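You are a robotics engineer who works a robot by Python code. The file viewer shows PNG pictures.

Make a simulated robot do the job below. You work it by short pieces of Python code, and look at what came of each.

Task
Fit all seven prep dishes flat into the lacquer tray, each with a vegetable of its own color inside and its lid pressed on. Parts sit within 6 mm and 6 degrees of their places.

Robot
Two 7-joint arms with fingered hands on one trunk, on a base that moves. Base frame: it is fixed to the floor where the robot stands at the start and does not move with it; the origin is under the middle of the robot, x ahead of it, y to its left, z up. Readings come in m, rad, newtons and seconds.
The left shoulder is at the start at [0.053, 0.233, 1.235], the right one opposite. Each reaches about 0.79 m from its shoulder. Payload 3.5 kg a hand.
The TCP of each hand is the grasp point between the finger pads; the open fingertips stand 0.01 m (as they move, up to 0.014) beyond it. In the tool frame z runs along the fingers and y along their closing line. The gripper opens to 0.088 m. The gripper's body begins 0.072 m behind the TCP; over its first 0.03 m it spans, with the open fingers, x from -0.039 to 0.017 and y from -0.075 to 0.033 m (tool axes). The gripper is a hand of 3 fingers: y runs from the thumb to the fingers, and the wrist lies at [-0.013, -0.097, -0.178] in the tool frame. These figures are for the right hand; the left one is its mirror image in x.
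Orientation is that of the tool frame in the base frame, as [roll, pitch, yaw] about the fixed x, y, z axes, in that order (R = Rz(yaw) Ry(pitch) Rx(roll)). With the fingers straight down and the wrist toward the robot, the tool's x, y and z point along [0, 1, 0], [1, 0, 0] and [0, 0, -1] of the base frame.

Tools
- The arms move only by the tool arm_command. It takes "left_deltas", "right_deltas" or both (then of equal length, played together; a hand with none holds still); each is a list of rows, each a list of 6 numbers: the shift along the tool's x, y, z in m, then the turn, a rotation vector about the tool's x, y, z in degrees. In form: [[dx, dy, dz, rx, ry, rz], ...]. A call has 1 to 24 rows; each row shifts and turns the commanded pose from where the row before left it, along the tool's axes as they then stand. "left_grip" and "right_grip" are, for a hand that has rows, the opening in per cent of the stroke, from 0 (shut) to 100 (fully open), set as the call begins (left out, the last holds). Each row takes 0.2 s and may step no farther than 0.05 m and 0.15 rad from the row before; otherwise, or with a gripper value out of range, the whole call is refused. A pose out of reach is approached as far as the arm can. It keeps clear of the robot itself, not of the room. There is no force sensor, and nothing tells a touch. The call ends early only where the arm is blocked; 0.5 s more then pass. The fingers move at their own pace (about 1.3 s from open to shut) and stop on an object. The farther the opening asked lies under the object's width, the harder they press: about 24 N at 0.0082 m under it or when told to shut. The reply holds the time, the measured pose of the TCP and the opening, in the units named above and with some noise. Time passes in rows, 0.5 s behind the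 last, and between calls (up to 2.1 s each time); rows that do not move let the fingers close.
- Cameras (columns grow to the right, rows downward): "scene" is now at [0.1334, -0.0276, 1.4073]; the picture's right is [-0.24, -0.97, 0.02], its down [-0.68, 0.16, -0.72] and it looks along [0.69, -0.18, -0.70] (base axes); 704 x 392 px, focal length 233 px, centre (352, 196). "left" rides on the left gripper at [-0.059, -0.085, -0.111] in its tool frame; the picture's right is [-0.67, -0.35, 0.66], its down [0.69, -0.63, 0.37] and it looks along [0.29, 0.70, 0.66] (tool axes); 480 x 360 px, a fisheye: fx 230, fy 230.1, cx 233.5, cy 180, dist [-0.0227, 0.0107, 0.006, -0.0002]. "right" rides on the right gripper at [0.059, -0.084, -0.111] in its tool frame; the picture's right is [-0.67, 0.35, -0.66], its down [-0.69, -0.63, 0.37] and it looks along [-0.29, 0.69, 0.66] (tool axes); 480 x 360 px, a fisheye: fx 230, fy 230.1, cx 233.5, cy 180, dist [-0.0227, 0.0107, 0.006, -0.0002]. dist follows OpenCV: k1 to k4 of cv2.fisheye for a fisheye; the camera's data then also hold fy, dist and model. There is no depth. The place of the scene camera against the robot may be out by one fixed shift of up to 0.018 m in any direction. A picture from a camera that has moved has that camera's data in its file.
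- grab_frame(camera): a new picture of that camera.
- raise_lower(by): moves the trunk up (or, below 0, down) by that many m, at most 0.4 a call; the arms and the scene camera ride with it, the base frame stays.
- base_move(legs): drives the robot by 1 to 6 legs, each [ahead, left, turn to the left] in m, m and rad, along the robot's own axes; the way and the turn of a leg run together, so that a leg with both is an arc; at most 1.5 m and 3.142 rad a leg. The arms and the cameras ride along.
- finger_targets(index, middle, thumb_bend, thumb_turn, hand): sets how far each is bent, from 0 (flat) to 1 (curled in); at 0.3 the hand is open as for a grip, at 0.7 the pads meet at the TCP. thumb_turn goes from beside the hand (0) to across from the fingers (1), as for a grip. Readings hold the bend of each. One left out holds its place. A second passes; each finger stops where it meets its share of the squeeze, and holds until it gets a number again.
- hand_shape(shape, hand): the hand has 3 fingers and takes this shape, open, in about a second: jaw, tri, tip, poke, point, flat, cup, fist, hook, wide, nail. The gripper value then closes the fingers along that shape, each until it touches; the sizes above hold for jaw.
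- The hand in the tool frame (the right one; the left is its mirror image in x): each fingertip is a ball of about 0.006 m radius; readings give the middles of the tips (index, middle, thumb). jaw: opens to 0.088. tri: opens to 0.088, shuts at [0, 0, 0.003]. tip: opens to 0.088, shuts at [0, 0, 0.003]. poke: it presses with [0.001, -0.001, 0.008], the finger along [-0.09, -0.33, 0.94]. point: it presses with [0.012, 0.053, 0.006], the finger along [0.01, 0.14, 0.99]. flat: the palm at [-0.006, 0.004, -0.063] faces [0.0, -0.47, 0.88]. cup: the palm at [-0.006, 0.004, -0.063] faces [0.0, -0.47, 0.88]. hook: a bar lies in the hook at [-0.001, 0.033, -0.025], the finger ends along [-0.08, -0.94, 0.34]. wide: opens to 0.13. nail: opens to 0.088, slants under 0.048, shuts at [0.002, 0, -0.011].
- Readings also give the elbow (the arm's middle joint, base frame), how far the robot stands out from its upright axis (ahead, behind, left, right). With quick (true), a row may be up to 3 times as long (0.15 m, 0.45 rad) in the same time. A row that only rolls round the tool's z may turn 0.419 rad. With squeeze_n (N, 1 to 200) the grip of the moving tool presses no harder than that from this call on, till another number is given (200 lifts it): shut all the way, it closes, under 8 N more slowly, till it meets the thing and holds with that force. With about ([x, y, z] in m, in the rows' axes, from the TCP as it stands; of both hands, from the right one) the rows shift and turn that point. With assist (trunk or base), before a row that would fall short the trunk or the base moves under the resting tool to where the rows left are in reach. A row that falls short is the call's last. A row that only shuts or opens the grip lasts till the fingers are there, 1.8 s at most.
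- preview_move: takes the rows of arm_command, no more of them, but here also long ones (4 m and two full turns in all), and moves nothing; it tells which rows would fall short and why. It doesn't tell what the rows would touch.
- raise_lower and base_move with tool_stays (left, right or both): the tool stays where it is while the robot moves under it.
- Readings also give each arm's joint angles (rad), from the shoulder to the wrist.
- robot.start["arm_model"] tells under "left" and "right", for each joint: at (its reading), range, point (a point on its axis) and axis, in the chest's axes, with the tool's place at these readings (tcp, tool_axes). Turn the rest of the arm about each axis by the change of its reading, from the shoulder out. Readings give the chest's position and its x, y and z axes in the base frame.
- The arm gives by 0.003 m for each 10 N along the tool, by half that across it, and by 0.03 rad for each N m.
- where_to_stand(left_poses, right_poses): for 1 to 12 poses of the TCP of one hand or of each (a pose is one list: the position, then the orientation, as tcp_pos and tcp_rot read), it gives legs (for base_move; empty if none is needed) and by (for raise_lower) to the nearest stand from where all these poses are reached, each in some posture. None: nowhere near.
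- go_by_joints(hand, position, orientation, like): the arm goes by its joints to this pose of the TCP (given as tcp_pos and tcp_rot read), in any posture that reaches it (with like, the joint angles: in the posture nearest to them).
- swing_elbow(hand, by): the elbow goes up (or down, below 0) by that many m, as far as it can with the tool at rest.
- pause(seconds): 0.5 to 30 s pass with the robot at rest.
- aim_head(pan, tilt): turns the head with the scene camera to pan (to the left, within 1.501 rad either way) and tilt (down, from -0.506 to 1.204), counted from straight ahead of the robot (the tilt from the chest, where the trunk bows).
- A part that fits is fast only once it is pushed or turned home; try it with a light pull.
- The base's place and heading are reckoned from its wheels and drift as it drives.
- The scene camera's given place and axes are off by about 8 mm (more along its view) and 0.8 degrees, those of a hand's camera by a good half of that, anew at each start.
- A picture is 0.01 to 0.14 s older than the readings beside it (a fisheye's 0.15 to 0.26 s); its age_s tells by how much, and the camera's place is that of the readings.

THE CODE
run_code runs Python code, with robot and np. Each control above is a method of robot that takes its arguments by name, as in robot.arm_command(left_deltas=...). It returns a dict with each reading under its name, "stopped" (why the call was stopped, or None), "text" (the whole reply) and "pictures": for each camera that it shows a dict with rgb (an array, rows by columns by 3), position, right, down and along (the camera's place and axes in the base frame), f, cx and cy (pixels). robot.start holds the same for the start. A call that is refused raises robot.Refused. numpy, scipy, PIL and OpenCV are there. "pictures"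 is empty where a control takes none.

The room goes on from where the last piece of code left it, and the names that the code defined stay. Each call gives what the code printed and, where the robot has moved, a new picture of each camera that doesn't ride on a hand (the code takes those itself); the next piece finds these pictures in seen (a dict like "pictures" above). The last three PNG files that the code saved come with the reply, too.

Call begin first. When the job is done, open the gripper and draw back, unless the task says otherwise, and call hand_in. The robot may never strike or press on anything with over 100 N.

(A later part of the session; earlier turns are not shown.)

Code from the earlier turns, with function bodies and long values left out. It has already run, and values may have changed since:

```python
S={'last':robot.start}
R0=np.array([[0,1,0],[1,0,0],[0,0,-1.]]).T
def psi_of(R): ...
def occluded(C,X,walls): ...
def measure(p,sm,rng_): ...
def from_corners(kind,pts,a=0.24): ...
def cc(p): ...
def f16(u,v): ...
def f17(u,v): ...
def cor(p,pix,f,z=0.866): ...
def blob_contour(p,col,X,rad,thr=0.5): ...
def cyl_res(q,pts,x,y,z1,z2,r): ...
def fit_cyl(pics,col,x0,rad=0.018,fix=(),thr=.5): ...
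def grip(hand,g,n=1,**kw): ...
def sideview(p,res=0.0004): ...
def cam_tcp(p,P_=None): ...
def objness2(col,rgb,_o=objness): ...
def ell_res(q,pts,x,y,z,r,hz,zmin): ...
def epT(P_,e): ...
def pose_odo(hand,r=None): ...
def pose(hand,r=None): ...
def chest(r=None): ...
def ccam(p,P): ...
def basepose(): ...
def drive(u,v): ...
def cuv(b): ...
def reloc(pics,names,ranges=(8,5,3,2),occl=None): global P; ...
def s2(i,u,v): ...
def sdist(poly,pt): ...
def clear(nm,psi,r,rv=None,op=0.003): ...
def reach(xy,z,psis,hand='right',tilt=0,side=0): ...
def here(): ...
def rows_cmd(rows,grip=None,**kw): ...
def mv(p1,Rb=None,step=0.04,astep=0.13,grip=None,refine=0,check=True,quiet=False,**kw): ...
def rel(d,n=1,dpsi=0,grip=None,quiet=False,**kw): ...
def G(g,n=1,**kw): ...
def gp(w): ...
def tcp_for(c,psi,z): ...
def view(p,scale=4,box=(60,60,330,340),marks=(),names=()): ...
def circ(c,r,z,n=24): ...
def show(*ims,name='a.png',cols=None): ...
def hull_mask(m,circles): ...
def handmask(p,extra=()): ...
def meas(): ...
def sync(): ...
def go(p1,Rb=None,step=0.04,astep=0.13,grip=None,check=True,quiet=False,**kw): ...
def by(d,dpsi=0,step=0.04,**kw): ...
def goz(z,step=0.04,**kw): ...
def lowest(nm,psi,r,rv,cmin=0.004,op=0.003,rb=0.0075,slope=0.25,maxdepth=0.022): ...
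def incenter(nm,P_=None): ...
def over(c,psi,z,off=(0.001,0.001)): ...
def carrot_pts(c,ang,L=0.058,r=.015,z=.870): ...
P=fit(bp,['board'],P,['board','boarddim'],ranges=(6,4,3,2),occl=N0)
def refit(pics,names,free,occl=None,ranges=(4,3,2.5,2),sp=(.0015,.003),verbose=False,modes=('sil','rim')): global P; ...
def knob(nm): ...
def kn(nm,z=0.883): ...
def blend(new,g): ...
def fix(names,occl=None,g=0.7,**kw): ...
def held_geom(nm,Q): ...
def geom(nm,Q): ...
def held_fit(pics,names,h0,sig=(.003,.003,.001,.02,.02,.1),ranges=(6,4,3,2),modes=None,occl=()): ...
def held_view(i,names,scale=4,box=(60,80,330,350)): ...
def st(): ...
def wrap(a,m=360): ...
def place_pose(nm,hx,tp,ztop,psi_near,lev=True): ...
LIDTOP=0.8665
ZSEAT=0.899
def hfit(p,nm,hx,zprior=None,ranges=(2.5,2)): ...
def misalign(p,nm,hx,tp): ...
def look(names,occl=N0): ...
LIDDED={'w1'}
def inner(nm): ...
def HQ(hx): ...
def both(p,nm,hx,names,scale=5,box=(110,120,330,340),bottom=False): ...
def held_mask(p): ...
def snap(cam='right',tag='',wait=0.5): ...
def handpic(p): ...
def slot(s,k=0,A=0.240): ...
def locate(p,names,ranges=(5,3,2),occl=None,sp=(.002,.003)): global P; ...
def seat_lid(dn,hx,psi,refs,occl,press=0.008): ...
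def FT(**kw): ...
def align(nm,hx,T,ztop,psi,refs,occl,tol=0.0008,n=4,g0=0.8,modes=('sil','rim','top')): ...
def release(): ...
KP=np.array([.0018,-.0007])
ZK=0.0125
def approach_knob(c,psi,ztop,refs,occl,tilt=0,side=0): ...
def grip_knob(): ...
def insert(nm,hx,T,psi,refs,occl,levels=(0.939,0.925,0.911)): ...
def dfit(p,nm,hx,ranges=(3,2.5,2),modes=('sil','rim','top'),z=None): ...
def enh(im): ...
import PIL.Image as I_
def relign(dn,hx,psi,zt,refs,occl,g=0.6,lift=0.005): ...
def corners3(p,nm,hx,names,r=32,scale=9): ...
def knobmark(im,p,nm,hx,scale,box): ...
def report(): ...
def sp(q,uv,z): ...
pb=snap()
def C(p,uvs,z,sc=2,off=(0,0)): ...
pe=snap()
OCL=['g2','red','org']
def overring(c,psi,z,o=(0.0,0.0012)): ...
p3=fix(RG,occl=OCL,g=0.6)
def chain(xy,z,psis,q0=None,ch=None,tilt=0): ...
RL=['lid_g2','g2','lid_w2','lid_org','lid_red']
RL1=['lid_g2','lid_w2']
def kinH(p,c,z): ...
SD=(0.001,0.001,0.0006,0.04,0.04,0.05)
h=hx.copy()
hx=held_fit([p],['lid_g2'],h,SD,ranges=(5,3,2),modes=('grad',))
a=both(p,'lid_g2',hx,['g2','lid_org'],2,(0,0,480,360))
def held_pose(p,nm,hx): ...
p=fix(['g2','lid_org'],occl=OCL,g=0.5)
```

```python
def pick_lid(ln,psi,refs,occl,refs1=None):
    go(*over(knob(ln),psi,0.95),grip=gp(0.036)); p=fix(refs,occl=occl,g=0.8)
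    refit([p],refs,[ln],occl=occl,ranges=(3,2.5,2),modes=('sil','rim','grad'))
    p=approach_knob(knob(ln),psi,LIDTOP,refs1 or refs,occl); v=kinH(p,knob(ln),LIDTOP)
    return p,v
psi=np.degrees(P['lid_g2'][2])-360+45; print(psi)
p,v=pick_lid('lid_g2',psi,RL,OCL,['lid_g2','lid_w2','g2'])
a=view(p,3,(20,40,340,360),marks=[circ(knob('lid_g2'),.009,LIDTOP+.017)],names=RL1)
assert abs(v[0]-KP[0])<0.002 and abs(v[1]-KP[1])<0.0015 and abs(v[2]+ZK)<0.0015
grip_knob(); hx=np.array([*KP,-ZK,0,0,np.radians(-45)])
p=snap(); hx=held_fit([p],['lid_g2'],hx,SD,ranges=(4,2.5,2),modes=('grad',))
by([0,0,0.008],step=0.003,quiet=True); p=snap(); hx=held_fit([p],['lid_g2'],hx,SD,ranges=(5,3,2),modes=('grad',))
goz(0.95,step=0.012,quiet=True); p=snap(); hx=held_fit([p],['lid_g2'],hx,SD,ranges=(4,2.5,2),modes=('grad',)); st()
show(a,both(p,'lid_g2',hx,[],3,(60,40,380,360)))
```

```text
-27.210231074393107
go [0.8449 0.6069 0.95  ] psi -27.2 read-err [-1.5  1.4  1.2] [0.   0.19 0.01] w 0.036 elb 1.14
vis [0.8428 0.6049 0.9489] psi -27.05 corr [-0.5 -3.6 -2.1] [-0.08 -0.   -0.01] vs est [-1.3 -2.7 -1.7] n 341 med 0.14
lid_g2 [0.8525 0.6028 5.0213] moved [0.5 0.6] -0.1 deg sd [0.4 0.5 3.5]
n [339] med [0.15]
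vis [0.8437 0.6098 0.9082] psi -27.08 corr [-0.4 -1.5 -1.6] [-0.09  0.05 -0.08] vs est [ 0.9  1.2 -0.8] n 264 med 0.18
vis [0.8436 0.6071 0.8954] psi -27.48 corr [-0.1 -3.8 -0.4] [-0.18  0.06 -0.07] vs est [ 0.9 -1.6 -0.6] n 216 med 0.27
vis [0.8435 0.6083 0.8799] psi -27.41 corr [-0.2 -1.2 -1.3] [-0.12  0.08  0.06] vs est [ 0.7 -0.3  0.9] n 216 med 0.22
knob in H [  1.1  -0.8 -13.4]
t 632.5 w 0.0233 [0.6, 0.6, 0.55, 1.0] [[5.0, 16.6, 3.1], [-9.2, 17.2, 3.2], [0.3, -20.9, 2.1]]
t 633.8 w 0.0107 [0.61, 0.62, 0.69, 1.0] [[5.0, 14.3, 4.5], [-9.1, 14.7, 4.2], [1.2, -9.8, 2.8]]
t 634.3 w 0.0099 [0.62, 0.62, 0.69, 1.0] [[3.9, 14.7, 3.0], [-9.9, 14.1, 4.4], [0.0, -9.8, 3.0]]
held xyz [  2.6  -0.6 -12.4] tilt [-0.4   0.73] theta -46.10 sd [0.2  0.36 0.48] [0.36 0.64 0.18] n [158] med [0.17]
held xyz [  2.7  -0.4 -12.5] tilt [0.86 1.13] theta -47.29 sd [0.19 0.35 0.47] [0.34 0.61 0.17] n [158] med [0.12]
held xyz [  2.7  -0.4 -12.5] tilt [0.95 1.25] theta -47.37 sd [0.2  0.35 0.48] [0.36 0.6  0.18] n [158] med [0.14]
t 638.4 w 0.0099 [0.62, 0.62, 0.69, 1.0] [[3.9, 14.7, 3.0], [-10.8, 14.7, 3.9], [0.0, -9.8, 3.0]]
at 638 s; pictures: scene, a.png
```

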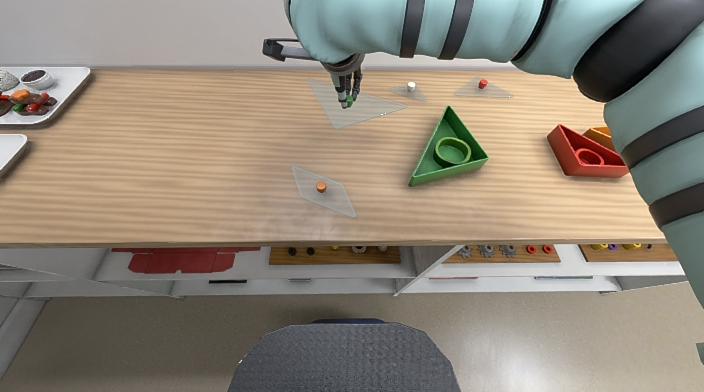

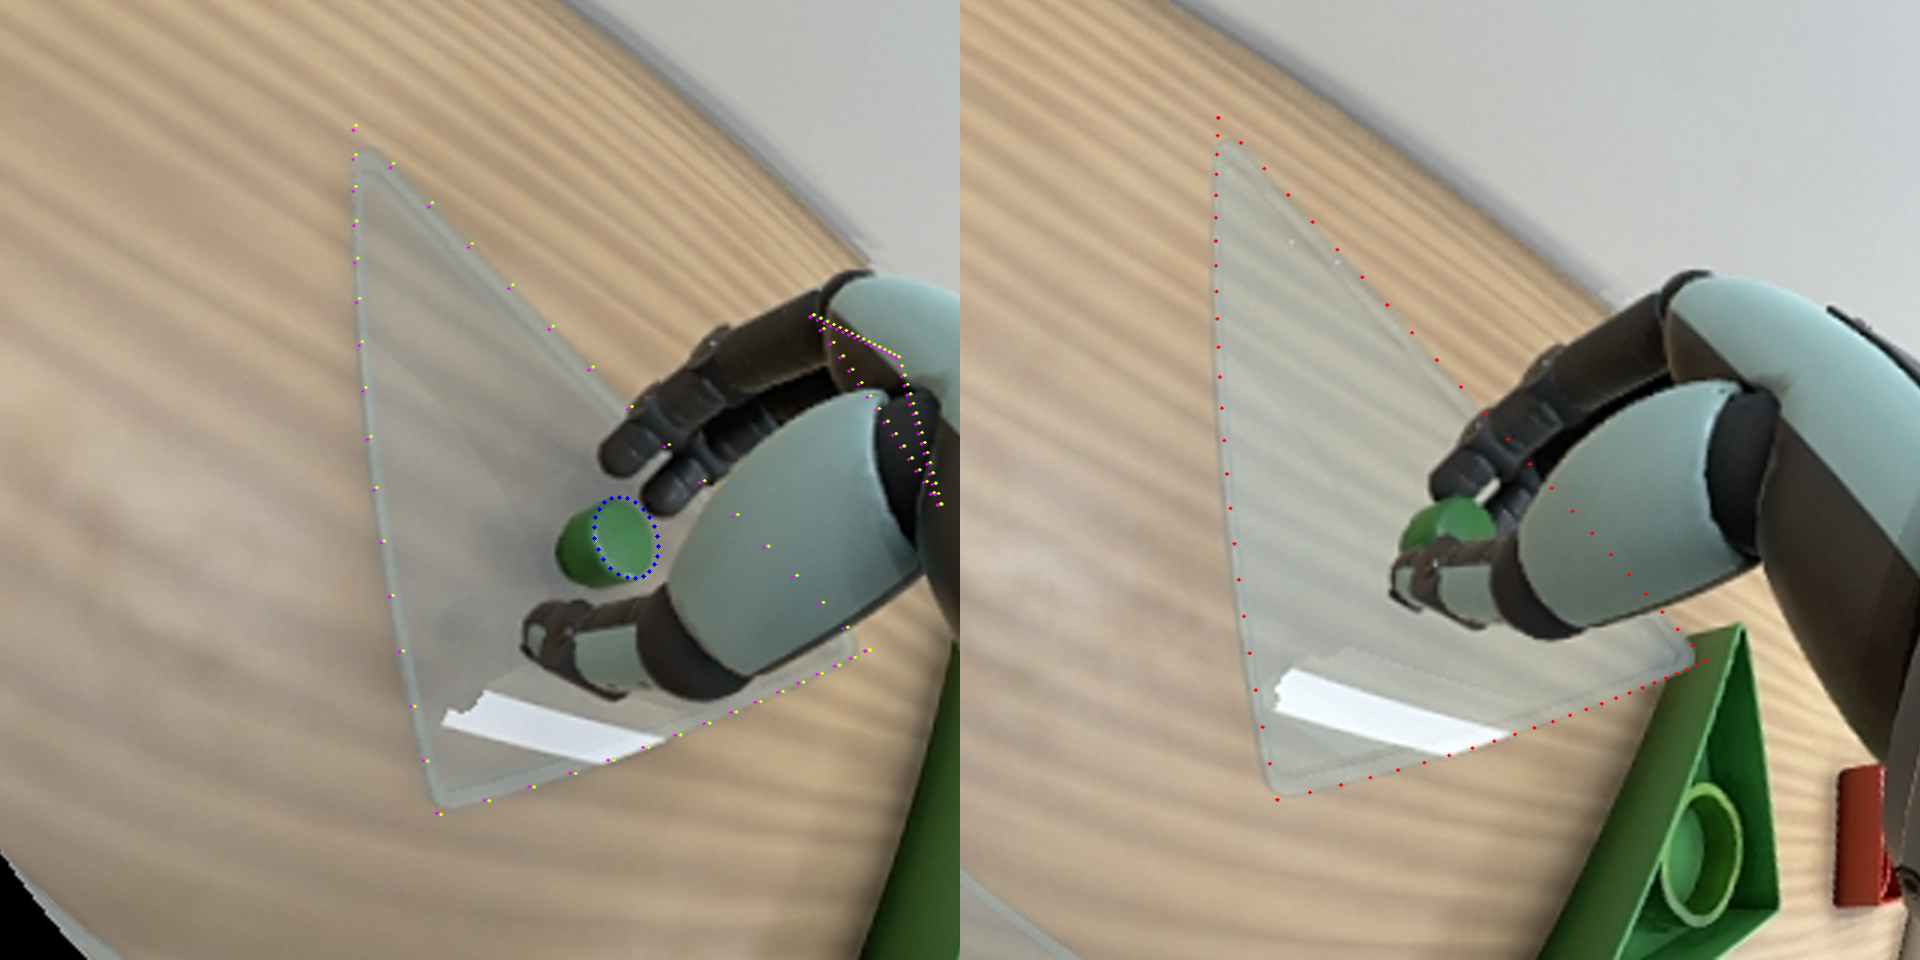

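```python
psi=np.degrees(P['g2'][2]-hx[5]); print(psi)
go(*over([0.86,0.49],psi,0.95),step=0.015,astep=0.08)
p=snap(); hx=held_fit([p],['lid_g2'],hx,SD,ranges=(4,2.5,2),modes=('grad',)); S['held']=('lid_g2',hx)
pg=fix(['g2','lid_org'],occl=OCL,g=0.8); refit([pg,p3,pe,pb],['g2','lid_org','lid_w2','lid_red','red'],['g2'],occl=OCL,modes=('sil','rim','grad'))
a=both(pg,'lid_g2',hx,['g2'],2,(0,0,480,360)); S['held']=None
go(*place_pose('lid_g2',hx,P['g2'],0.916,psi),step=0.012,quiet=True)
p=fix(['g2','lid_org','lid_w2'],occl=OCL,g=0.7); h_=held_fit([p],['lid_g2'],hx,SD,ranges=(2,1.5),modes=('grad',)); misalign(p,'lid_g2',hx,P['g2'])
show(a,both(p,'lid_g2',hx,['g2'],3,(60,70,380,310)))
```

```text
54.85905284604753
go [0.8598 0.4914 0.95  ] psi 54.9 read-err [1.6 0.7 1.1] [-0.16 -0.48  0.03] w 0.0098 elb 1.07
held xyz [  2.6  -0.5 -12.9] tilt [1.24 1.3 ] theta -47.63 sd [0.2  0.36 0.49] [0.38 0.61 0.2 ] n [159] med [0.19]
vis [0.8609 0.4931 0.9483] psi 54.82 corr [-0.8  1.5 -2.3] [-0.11  0.05 -0.06] vs est [ 0.3  1.4 -2.3] n 140 med 0.16
g2 [0.7525 0.4168 0.1326] moved [-0.4 -0.5] 0.1 deg sd [0.3 0.3 1.7]
n [186, 392, 299, 295] med [0.24, 0.22, 0.18, 0.22]
vis [0.7451 0.4065 0.9273] psi 55.18 corr [ 0.9  0.5 -1.9] [-0.08 -0.1  -0.1 ] vs est [ 1.   0.1 -1.7] n 259 med 0.23
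held xyz [  2.8  -0.4 -12.8] tilt [1.88 1.69] theta -47.45 sd [0.21 0.35 0.51] [0.33 0.61 0.2 ] n [145] med [0.16]
  part vs target: dxy mm [ 0.6 -0.7] top z 0.9145 dth -0.06 tilt [ 0.5 -0.1]
at 648 s; pictures: scene, a.png
```

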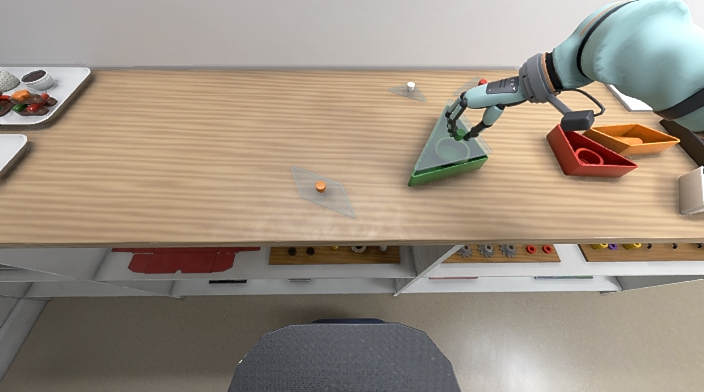

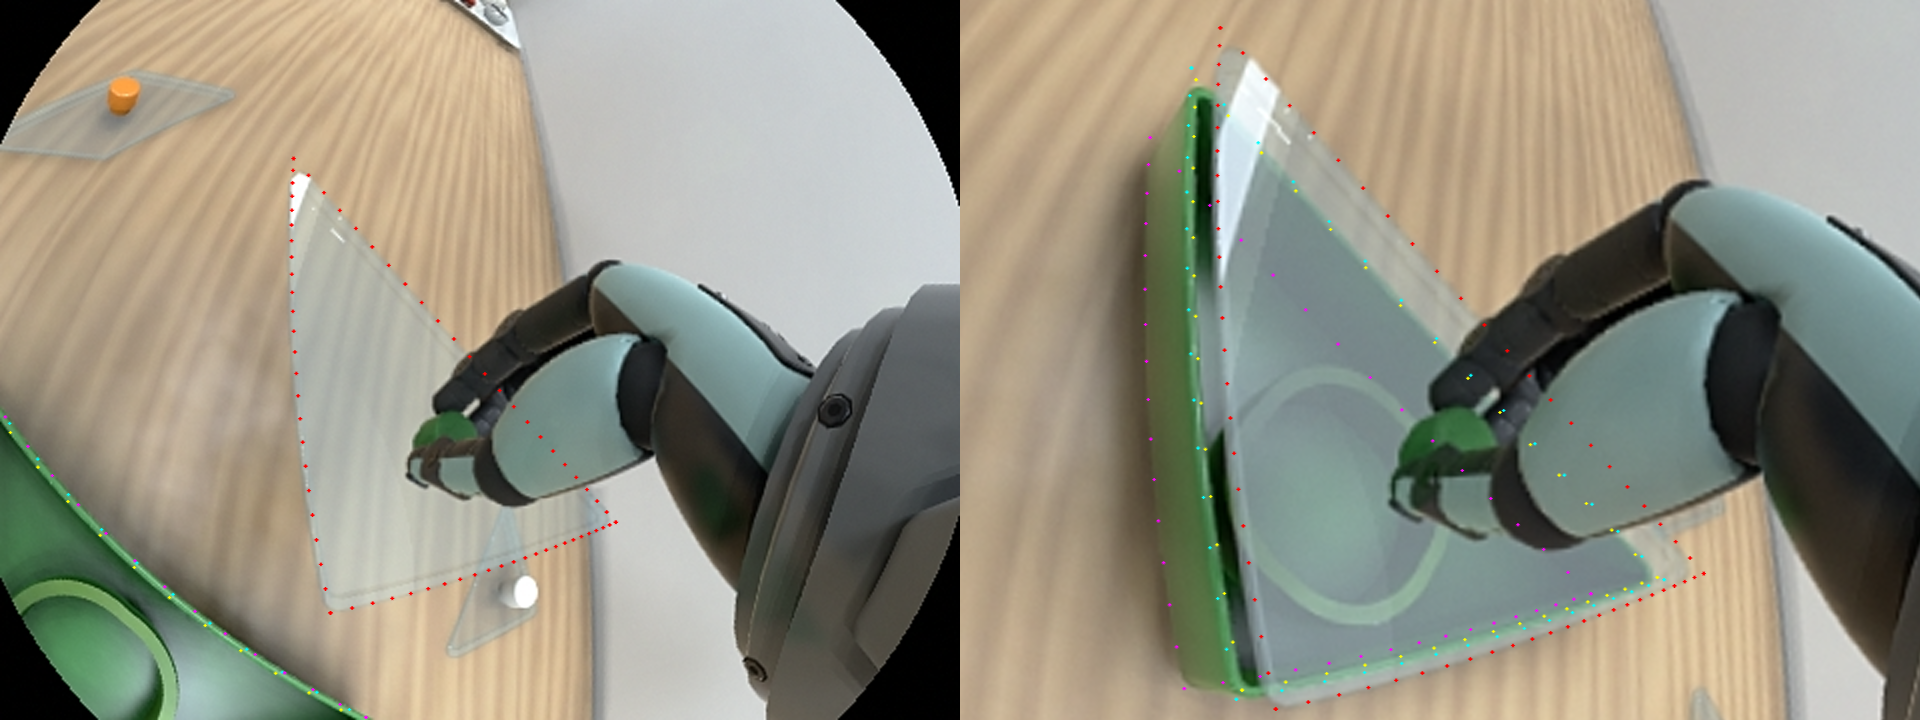

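```python
hx[3:5]=h_[3:5]*0.5+hx[3:5]*0.5
for i in range(2):
    go(*place_pose('lid_g2',hx,P['g2'],0.9045,psi),step=0.004,quiet=True)
    p=fix(['g2'],occl=OCL,g=0.5); h_=held_fit([p],['lid_g2'],hx,SD,ranges=(1.5,1.5),modes=('grad',)); misalign(p,'lid_g2',hx,P['g2'])
I_.fromarray(corners3(p,'lid_g2',hx,['g2'])).save('a.png')
```

```text
vis [0.7451 0.4083 0.9172] psi 55.38 corr [ 0.9  1.8 -2.6] [-0.01  0.04  0.04] vs est [ 0.7  1.  -0. ] n 160 med 0.19
held xyz [  2.3  -0.2 -13.1] tilt [1.9 0.9] theta -47.71 sd [0.19 0.35 0.48] [0.33 0.6  0.17] n [156] med [0.09]
  part vs target: dxy mm [0.7 1. ] top z 0.9045 dth 0.13 tilt [0.1 0. ]
vis [0.7447 0.4082 0.9178] psi 55.38 corr [ 1.   1.8 -2.4] [-0.01  0.05  0.03] vs est [0.3 1.  0.6] n 159 med 0.26
held xyz [  2.4  -0.2 -13.1] tilt [1.94 0.96] theta -47.67 sd [0.19 0.34 0.49] [0.3  0.59 0.17] n [156] med [0.09]
  part vs target: dxy mm [0.3 1. ] top z 0.9051 dth 0.13 tilt [ 0.1 -0. ]
at 650 s; pictures: scene, a.png
```

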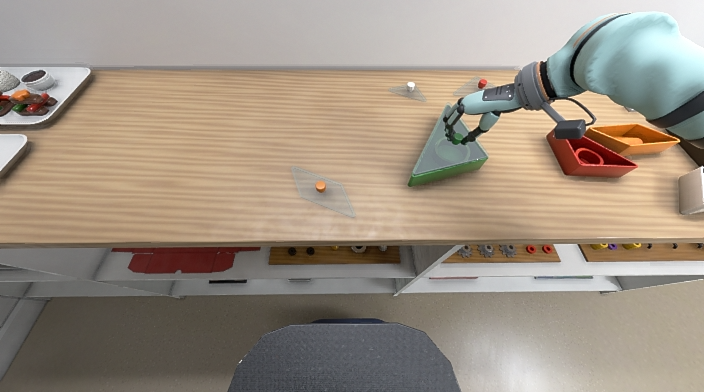

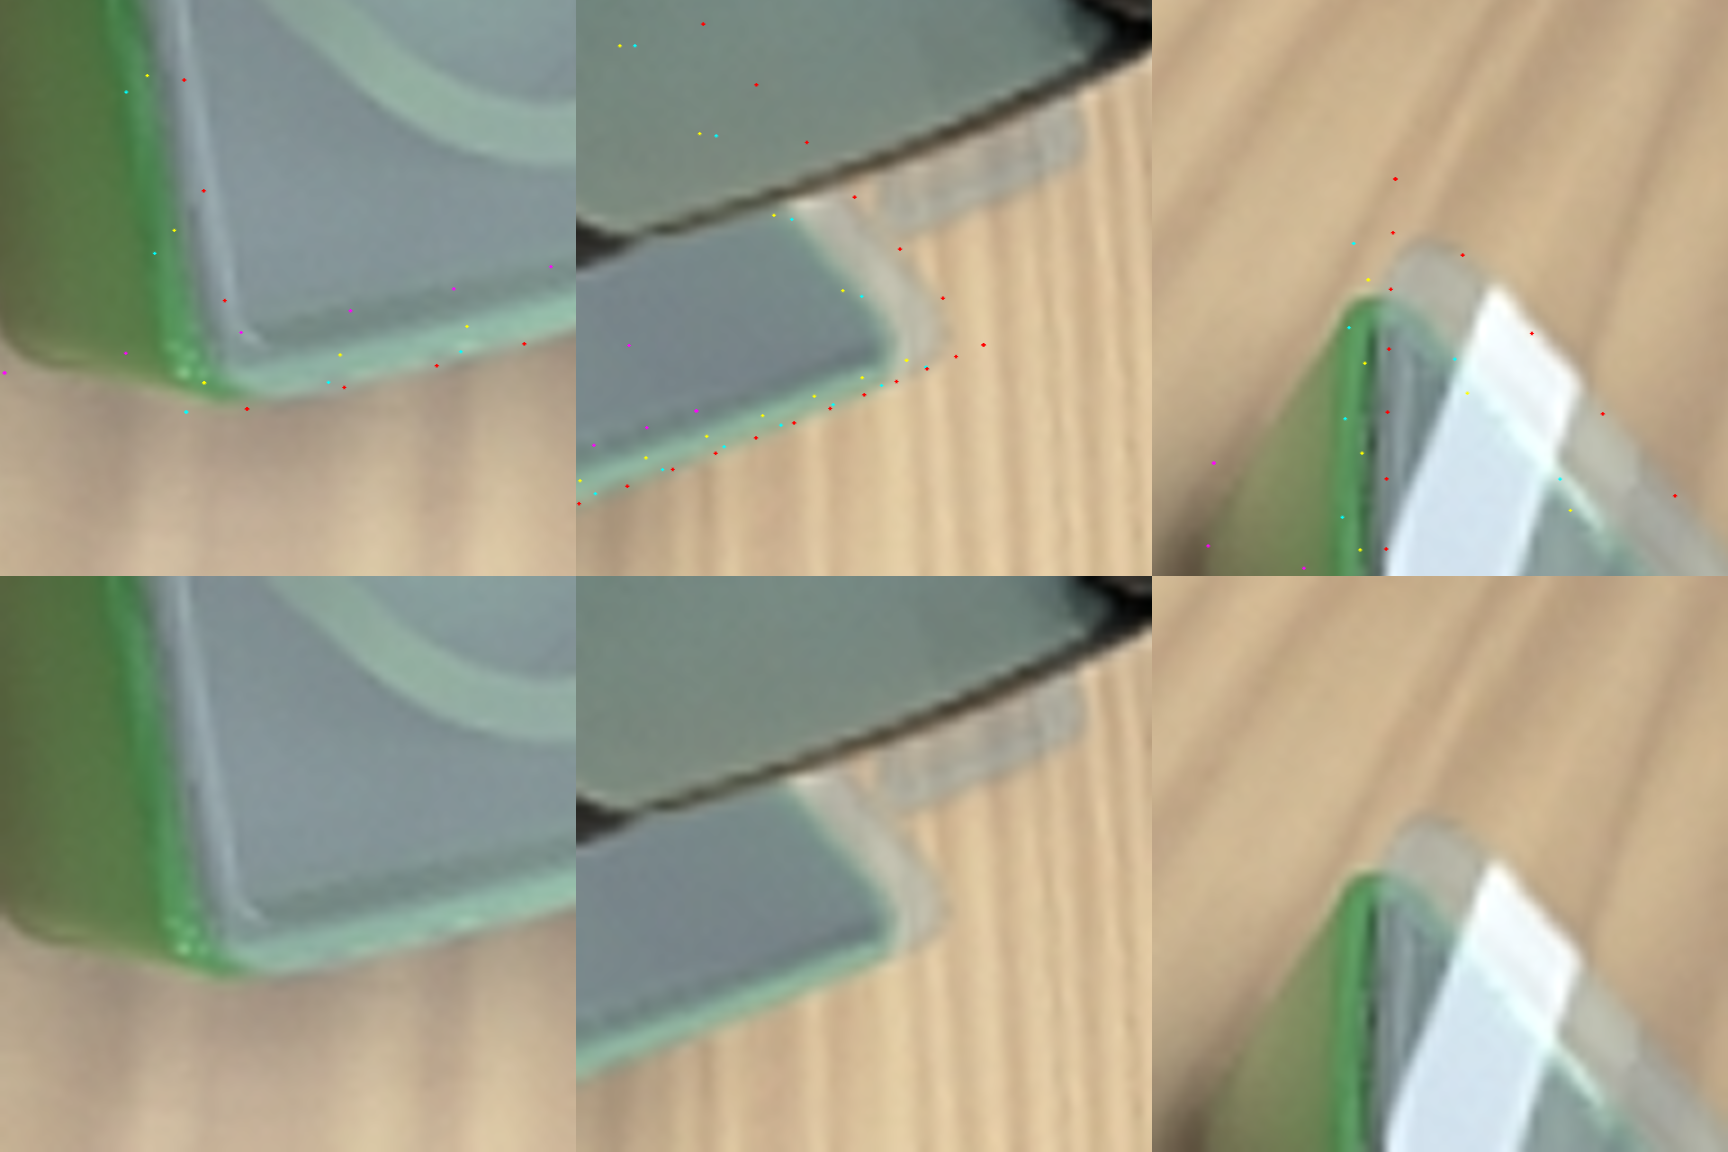

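```python
go(*place_pose('lid_g2',hx,P['g2'],0.9045,psi),quiet=True)
by([0,0,-0.0055],step=0.002,quiet=True); q1=look(['g2'],OCL); misalign(q1,'lid_g2',hx,P['g2'])
by([0,0,-0.004],step=0.002,quiet=True); q2=look(['g2'],OCL)
a=[corners3(q,'lid_g2',hx,['g2'],scale=8) for q in (q1,q2)]
I_.fromarray(np.vstack([x[x.shape[0]//2:] for x in a])).save('a.png')
```

```text
vis [0.7436 0.4081 0.9146] psi 55.30 corr [1.8 1.6 0.1] [ 0.01 -0.07  0.09] vs est [-0.7  0.9  2.9] n 146 med 0.37
   cmd z 0.9118  give 2.9 mm
  part vs target: dxy mm [-0.7  0.9] top z 0.9019 dth 0.04 tilt [-0.4  0. ]
vis [0.7431 0.4079 0.9134] psi 55.35 corr [1.1 0.8 0.4] [ 0.01 -0.08  0.08] vs est [-1.3  0.6  5.7] n 156 med 0.39
   cmd z 0.9078  give 5.7 mm
at 653 s; pictures: scene, a.png
```

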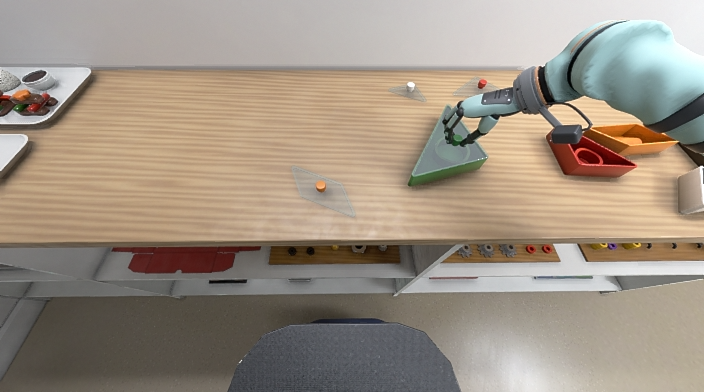

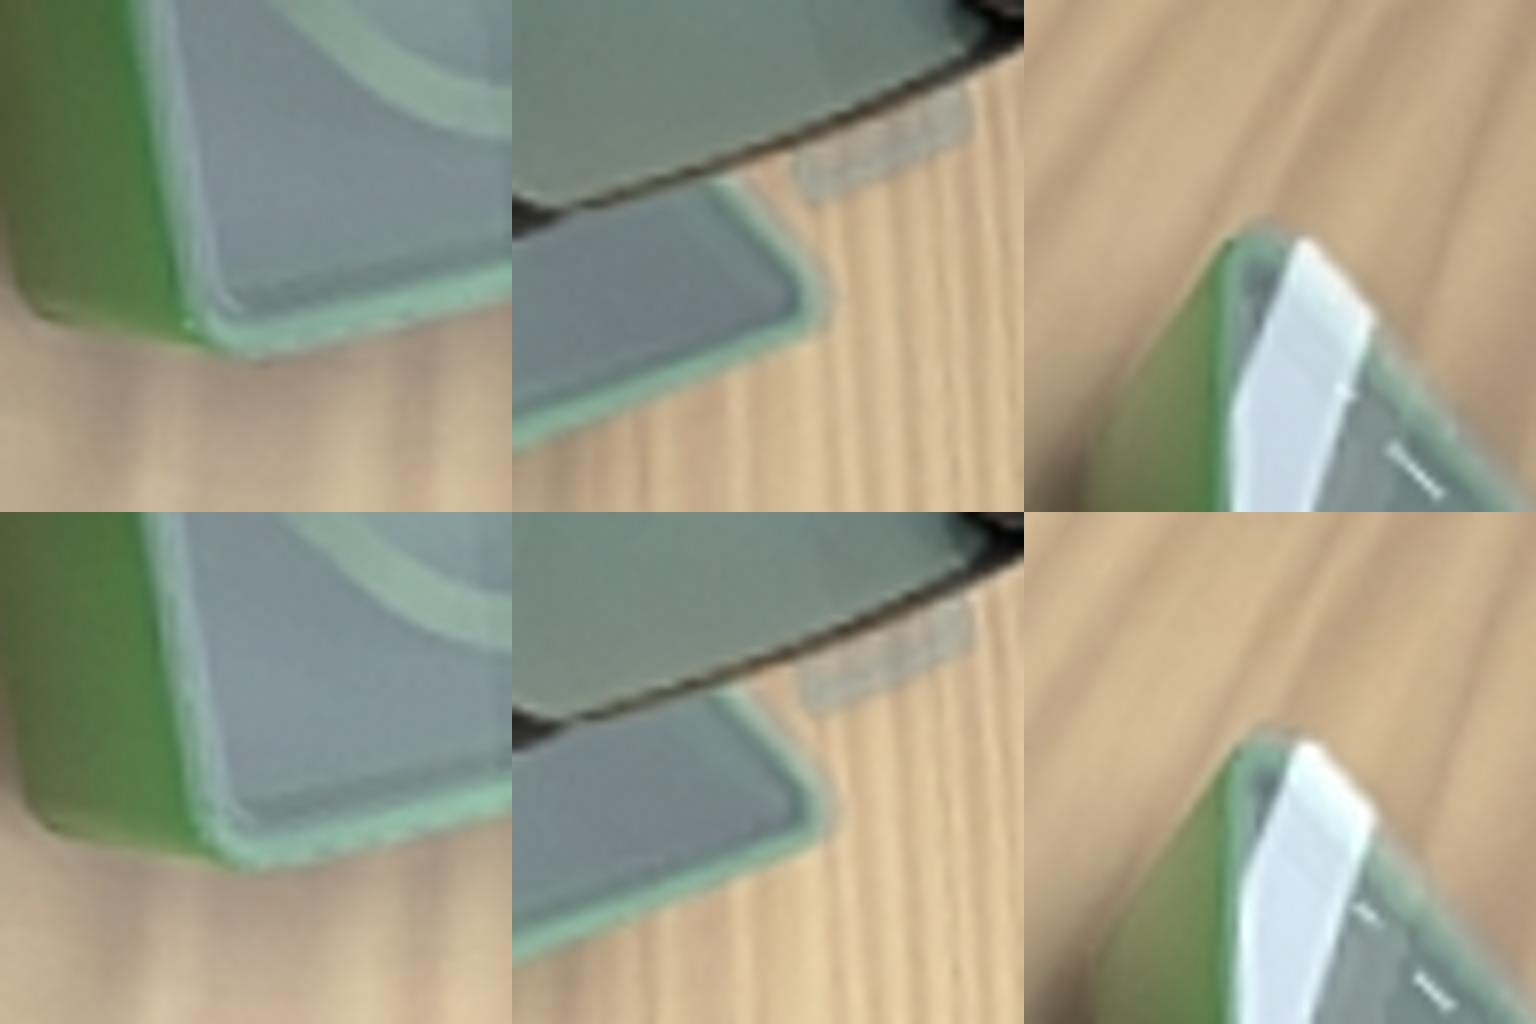

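```python
LIDDED.add('g2')
by([0,0,-0.003],step=0.002,quiet=True); q2=look(['g2'],OCL)
by([0,0,-0.004],step=0.002,quiet=True); q3=look(['g2'],OCL); st()
by([0,0,0.011],step=0.003,quiet=True); q4=look(['g2'],OCL)
release(); goz(0.97,quiet=True); p=fix(['g2','lid_org','lid_w2'],occl=OCL,g=0.6)
refit([p],['g2','lid_org','lid_w2','lid_red'],['g2'],occl=OCL,modes=('sil','rim','grad'))
x=corners3(q3,'lid_g2',hx,['g2'],scale=8); I_.fromarray(x[x.shape[0]//2:]).save('b.png')
show(view(p,3,(0,0,400,360),names=['g2','lid_org','lid_w2']))
print(chain(knob('g2'),0.912,range(50,121,10))); print(chain([0.80,0.56],0.912,range(0,-71,-10))); print(chain([0.80,0.56],0.912,range(0,121,15)))
```

```text
vis [0.7436 0.4071 0.9105] psi 55.28 corr [ 1.8  0.5 -2.8] [-0.01 -0.04 -0.01] vs est [-0.7 -0.1  5.7] n 101 med 0.17
   cmd z 0.9048  give 5.7 mm
vis [0.7435 0.4069 0.9091] psi 55.25 corr [ 1.1  0.1 -2.2] [-0.   -0.04 -0.04] vs est [-0.9 -0.4  8.3] n 102 med 0.24
   cmd z 0.9008  give 8.3 mm
t 655.9 w 0.0107 [0.6, 0.62, 0.69, 1.0] [[5.4, 16.4, 3.7], [-9.6, 15.2, 4.2], [0.6, -8.8, 2.8]]
vis [0.7439 0.4069 0.9116] psi 55.26 corr [ 0.6  0.6 -2.4] [-0.04 -0.04  0.07] vs est [-0.4 -0.3 -0.2] n 105 med 0.18
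   cmd z 0.9118  give -0.2 mm
t 658.6 w 0.0233 [0.6, 0.6, 0.58, 1.0] [[4.8, 16.5, 3.5], [-8.5, 17.2, 3.6], [-1.5, -21.3, 2.4]]
t 659.5 w 0.0339 [0.55, 0.55, 0.53, 1.0] [[5.2, 22.9, 3.6], [-8.8, 23.0, 3.2], [-0.9, -25.2, 2.2]]
vis [0.7443 0.4072 0.9697] psi 55.31 corr [ 1.6  0.5 -2.3] [-0.01 -0.03 -0.03] vs est [-0.1 -0.  -0.3] n 247 med 0.11
g2 [0.7528 0.4161 0.1306] moved [ 0.3 -0.7] -0.1 deg sd [0.5 0.7 3.5]
n [326] med [0.16]
50:1.9/1.06/0.6 60:1.8/1.04/0.7 70:1.8/1.03/0.7 80:1.7/1.02/0.5 90:1.6/1.02/0.4 100:1.5/1.02/0.3 110:1.5/1.03/0.2 120:1.4/1.05/0.1
0:1.9/1.07/0.6 -10:1.9/1.08/0.6 -20:1.9/1.10/0.6 -30:1.9/1.13/0.5 -40:1.8/1.19/0.3 -50:1.7/1.24/0.2 -60:1.6/1.26/0.2 -70:1.5/1.26/0.1
0:1.9/1.07/0.6 15:1.9/1.06/0.6 30:1.9/1.05/0.6 45:1.8/1.04/0.7 60:1.7/1.04/0.8 75:1.6/1.03/0.8 90:1.5/1.02/0.7 105:1.3/1.02/0.5 120:1.2/1.03/0.4
at 662 s; pictures: scene, b.png, a.png
```

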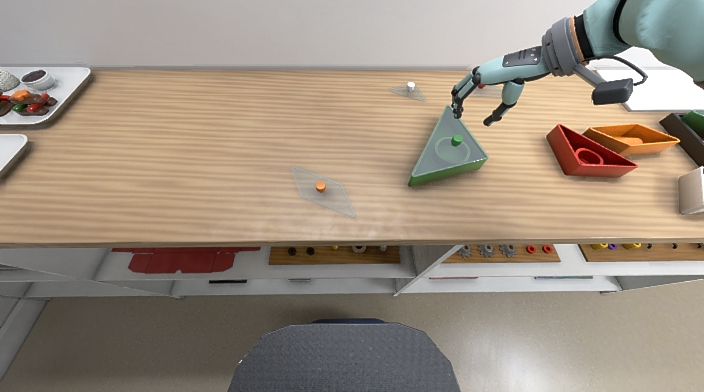

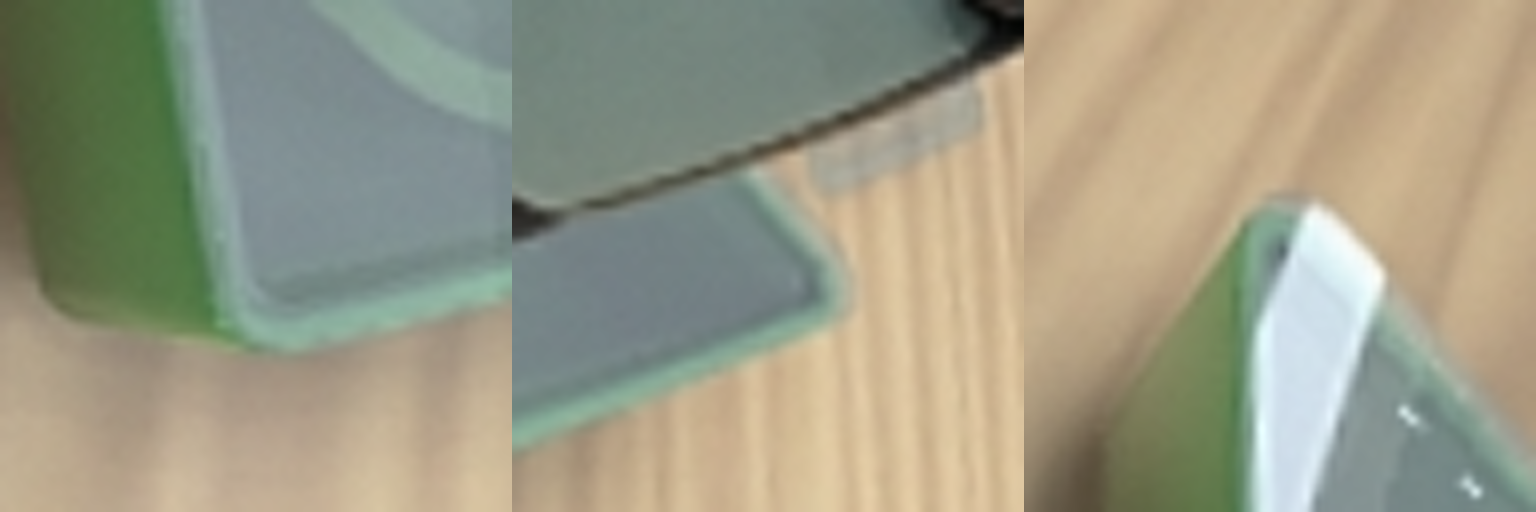

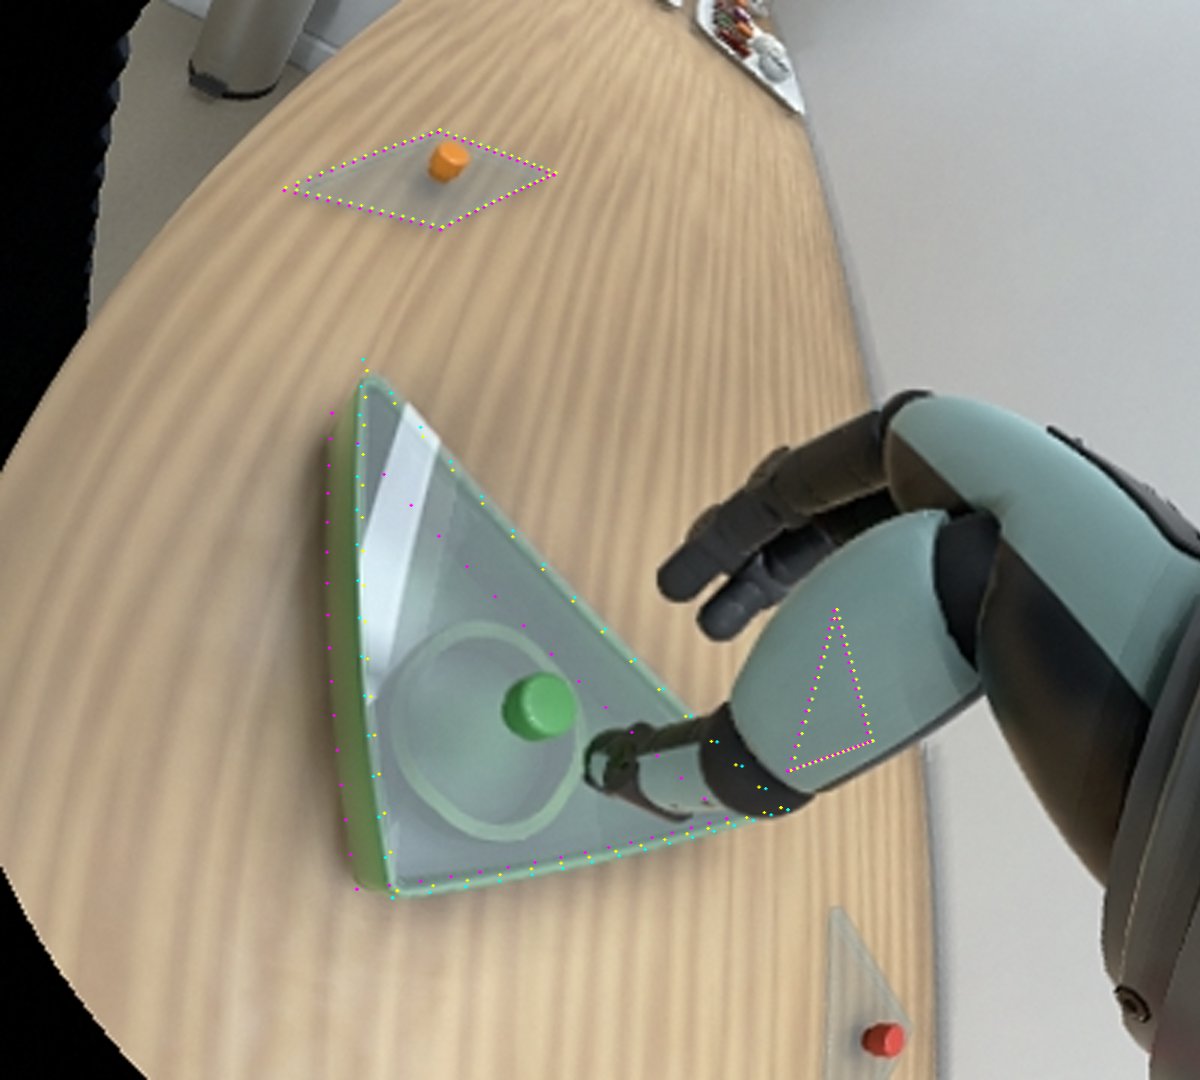

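```python
def pick_dish(nm,psi,refs,occl,refs1=None):
    go(*over(knob(nm),psi,0.97),grip=gp(0.036)); p=fix(refs,occl=occl,g=0.8)
    refit([p],refs,[nm],occl=occl,ranges=(3,2.5,2),modes=('sil','rim','grad'))
    p=approach_knob(knob(nm),psi,ZSEAT,refs1 or refs,occl); v=kinH(p,knob(nm),ZSEAT)
    return p,v
def okv(v): return abs(v[0]-KP[0])<0.002 and abs(v[1]-KP[1])<0.0015 and abs(v[2]+ZK)<0.0015
def pull(nm,psi):
    grip_knob(); p0=snap(); S['zk']=-ZK
    hx=np.array([*KP,-ZK,0,0,P[nm][2]-np.radians(psi)]); hx=dfit(p0,nm,hx)
    by([0,0,0.004],step=0.002,quiet=True); p1=snap(); h1=dfit(p1,nm,hx)
    by([0,0,0.006],step=0.002,quiet=True); p2=snap(); h2=dfit(p2,nm,h1); st()
    return h2,[both(p0,nm,hx,[],3,(60,60,360,340),True),both(p2,nm,h2,[],3,(60,60,360,340),True)]
psi=67
p,v=pick_dish('g2',psi,['g2','lid_org','lid_w2','lid_red'],OCL)
assert okv(v)
hx,ims=pull('g2',psi); show(*ims)
```

```text
go [0.7465 0.4099 0.97  ] psi 67.0 read-err [-1.3 -0.3  2.3] [ 0.47 -0.06  0.33] w 0.0351 elb 1.09
vis [0.7463 0.4101 0.9704] psi 67.35 corr [ 0.5  0.1 -0.7] [-0.04 -0.12  0.12] vs est [ 0.5  0.3 -0.7] n 315 med 0.17
g2 [0.7533 0.4179 0.1298] moved [0.4 1.8] -0.0 deg sd [0.5 0.5 3.3]
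n [314] med [0.15]
vis [0.7467 0.4114 0.9408] psi 66.70 corr [ 2.1  1.3 -2.6] [-0.06 -0.01  0.02] vs est [ 0.7  2.4 -0.7] n 314 med 0.20
vis [0.7464 0.4085 0.9292] psi 66.70 corr [ 2.6  2.6 -2. ] [-0.03 -0.02  0.09] vs est [ 0.3 -0.5  0.7] n 309 med 0.19
vis [0.7461 0.409  0.9112] psi 67.22 corr [ 2.8  2.4 -2.4] [-0.05  0.02 -0.  ] vs est [ 0.1  0.1 -0.3] n 296 med 0.18
knob in H [  1.8  -0.8 -12.2]
t 668.4 w 0.0239 [0.6, 0.6, 0.58, 1.0] [[5.1, 16.9, 2.8], [-9.0, 16.4, 3.8], [-0.4, -21.3, 2.8]]
t 669.8 w 0.0111 [0.62, 0.63, 0.68, 1.0] [[4.9, 14.6, 4.1], [-9.8, 13.7, 4.2], [0.5, -11.1, 2.9]]
t 670.3 w 0.0105 [0.61, 0.63, 0.7, 1.0] [[4.9, 14.6, 4.1], [-9.8, 13.7, 4.2], [-0.1, -11.4, 3.6]]
held xyz [  2.2  -0.9 -12.7] tilt [ 0.3  -0.47] theta -60.02 sd [0.2 0.2 0.5] [0.3 0.6 0.2] n 127 med 0.13
held xyz [  2.5  -0.7 -12.9] tilt [0.51 1.6 ] theta -61.87 sd [0.2 0.2 0.5] [0.2 0.5 0.2] n 136 med 0.15
held xyz [  2.4  -0.7 -12.8] tilt [0.28 1.93] theta -62.04 sd [0.2 0.2 0.5] [0.3 0.5 0.2] n 131 med 0.19
t 673.7 w 0.0104 [0.61, 0.62, 0.71, 1.0] [[4.9, 14.6, 4.1], [-9.8, 13.7, 4.2], [0.1, -10.2, 4.3]]
at 674 s; pictures: scene, a.png
```

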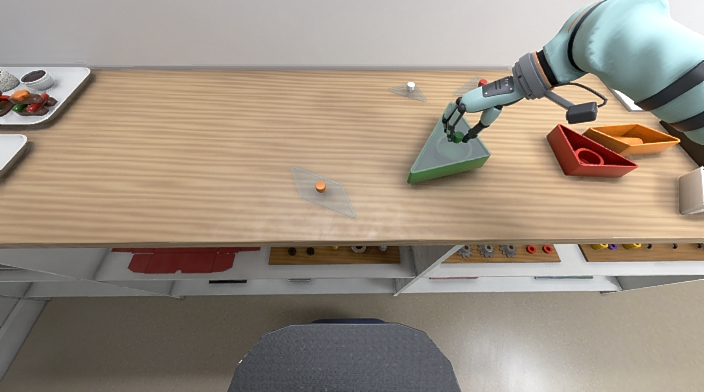

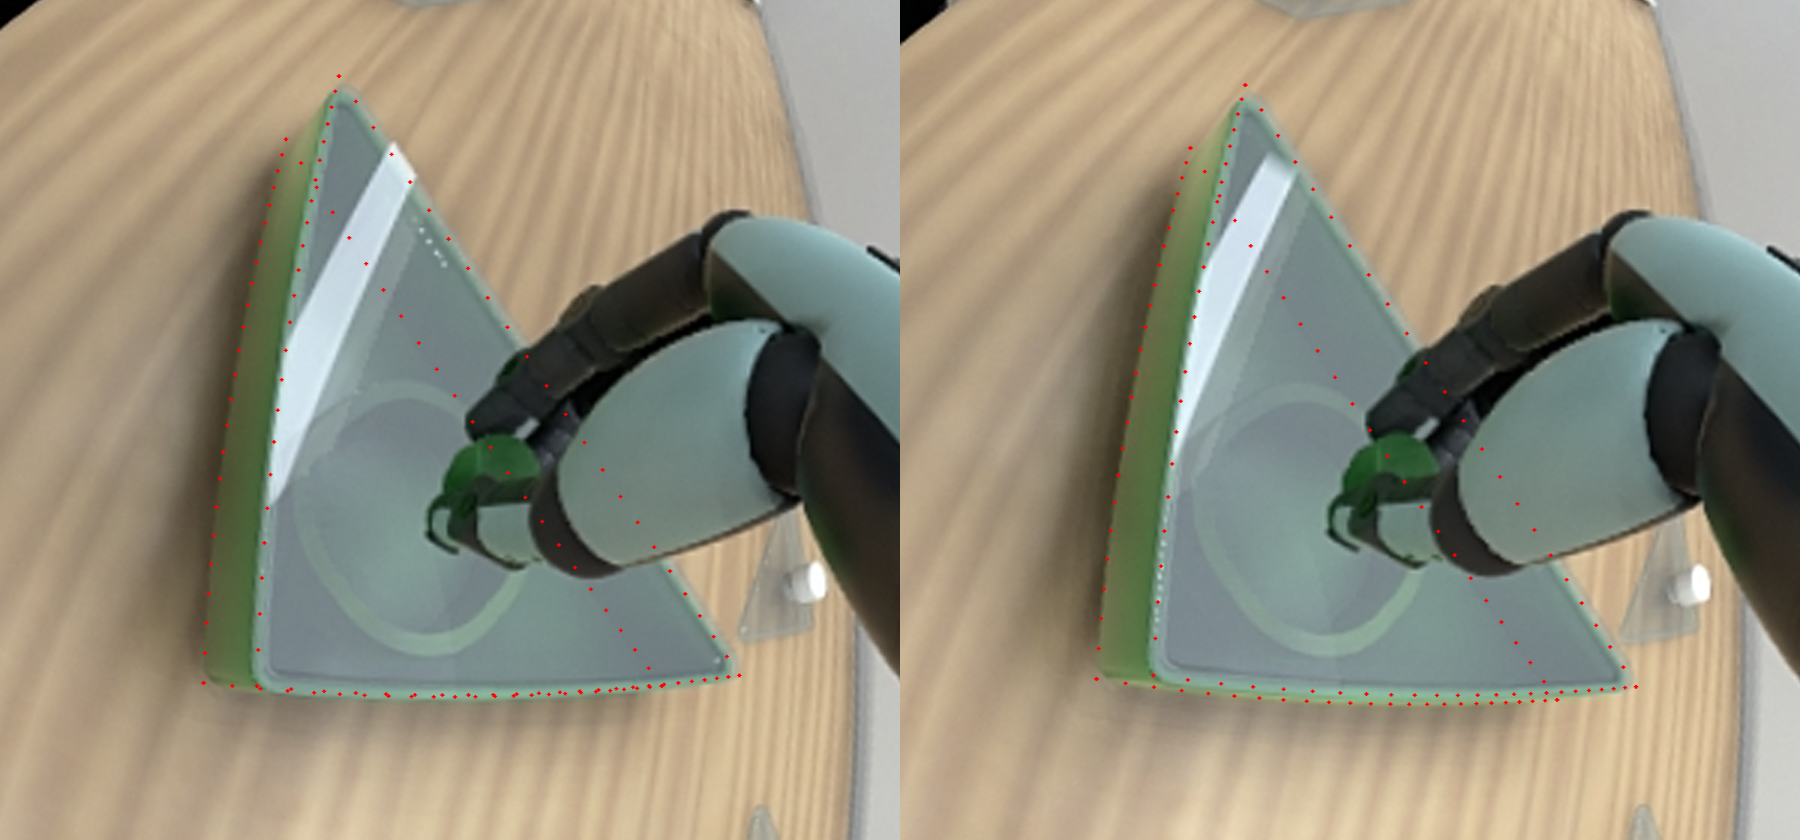

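```python
by([0,0,0.015],step=0.005,quiet=True)
c=knob('g2').copy(); go(*over(c,-50,S['est'][0][2]),step=0.015,astep=0.07)
RX=['lid_w2','lid_red','lid_org','red']; OX=['red','org']
p=fix(RX,occl=OX,g=0.6); hx=dfit(p,'g2',hx,ranges=(4,3,2)); st()
goz(0.9115,step=0.003,quiet=True); p=look(RX,OX); h=hx.copy(); h[3:5]=0; hx=dfit(p,'g2',h,ranges=(4,3,2))
P['g2']=held_pose(p,'g2',hx); print(P['g2'],np.degrees(P['g2'][2]))
a=both(p,'g2',hx,['g2']+RX,2,(0,0,480,360))
release(); goz(0.97,quiet=True); p=fix(RX,occl=OCL,g=0.5)
refit([p],RX+['g2'],['g2'],occl=OCL,modes=('sil','rim','grad'))
show(a,view(p,2,(0,0,480,360),names=['g2']+RX))
```

```text
go [0.7489 0.4102 0.9364] psi -50.0 read-err [-2.2 -2.6  2.7] [0.06 0.16 0.12] w 0.0105 elb 1.14
vis [0.7479 0.4071 0.936 ] psi -49.86 corr [ 1.4 -1.1 -1.7] [ 0.06  0.08 -0.02] vs est [ 0.1 -1.8 -1.8] n 213 med 0.34
held xyz [  2.2  -0.5 -13.7] tilt [1.37 3.56] theta -62.25 sd [0.2 0.2 0.6] [0.3 0.4 0.2] n 138 med 0.15
t 682.0 w 0.0105 [0.61, 0.62, 0.71, 1.0] [[4.9, 14.6, 4.1], [-9.8, 13.7, 4.2], [0.1, -10.2, 4.3]]
vis [0.7465 0.4073 0.9136] psi -49.79 corr [ 0.8 -1.8 -0.8] [-0.02  0.08 -0.01] vs est [-1.4 -0.5  2.1] n 218 med 0.47
   cmd z 0.9115  give 2.1 mm
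held xyz [  2.6  -0.6 -13.3] tilt [0.1  0.69] theta -62.77 sd [0.2 0.2 0.6] [0.3 0.5 0.2] n 133 med 0.28
[ 0.7513  0.3962 -1.9645] -112.55651376053576
t 685.6 w 0.0249 [0.61, 0.6, 0.64, 1.0] [[3.6, 15.2, 2.7], [-11.1, 16.5, 4.0], [-1.5, -24.2, 3.4]]
t 686.7 w 0.0333 [0.56, 0.55, 0.55, 1.0] [[5.1, 21.1, 4.0], [-8.9, 21.7, 3.6], [-3.2, -25.9, 2.6]]
vis [0.7461 0.4074 0.9697] psi -49.75 corr [ 0.8 -1.3 -2. ] [ 0.02  0.1  -0.  ] vs est [-1.8 -0.4 -0.3] n 235 med 0.31
g2 [ 0.7491  0.3969 -1.959 ] moved [-2.1  0.8] 0.3 deg sd [0.6 0.5 3.8]
n [350] med [0.3]
at 689 s; pictures: scene, a.png
```

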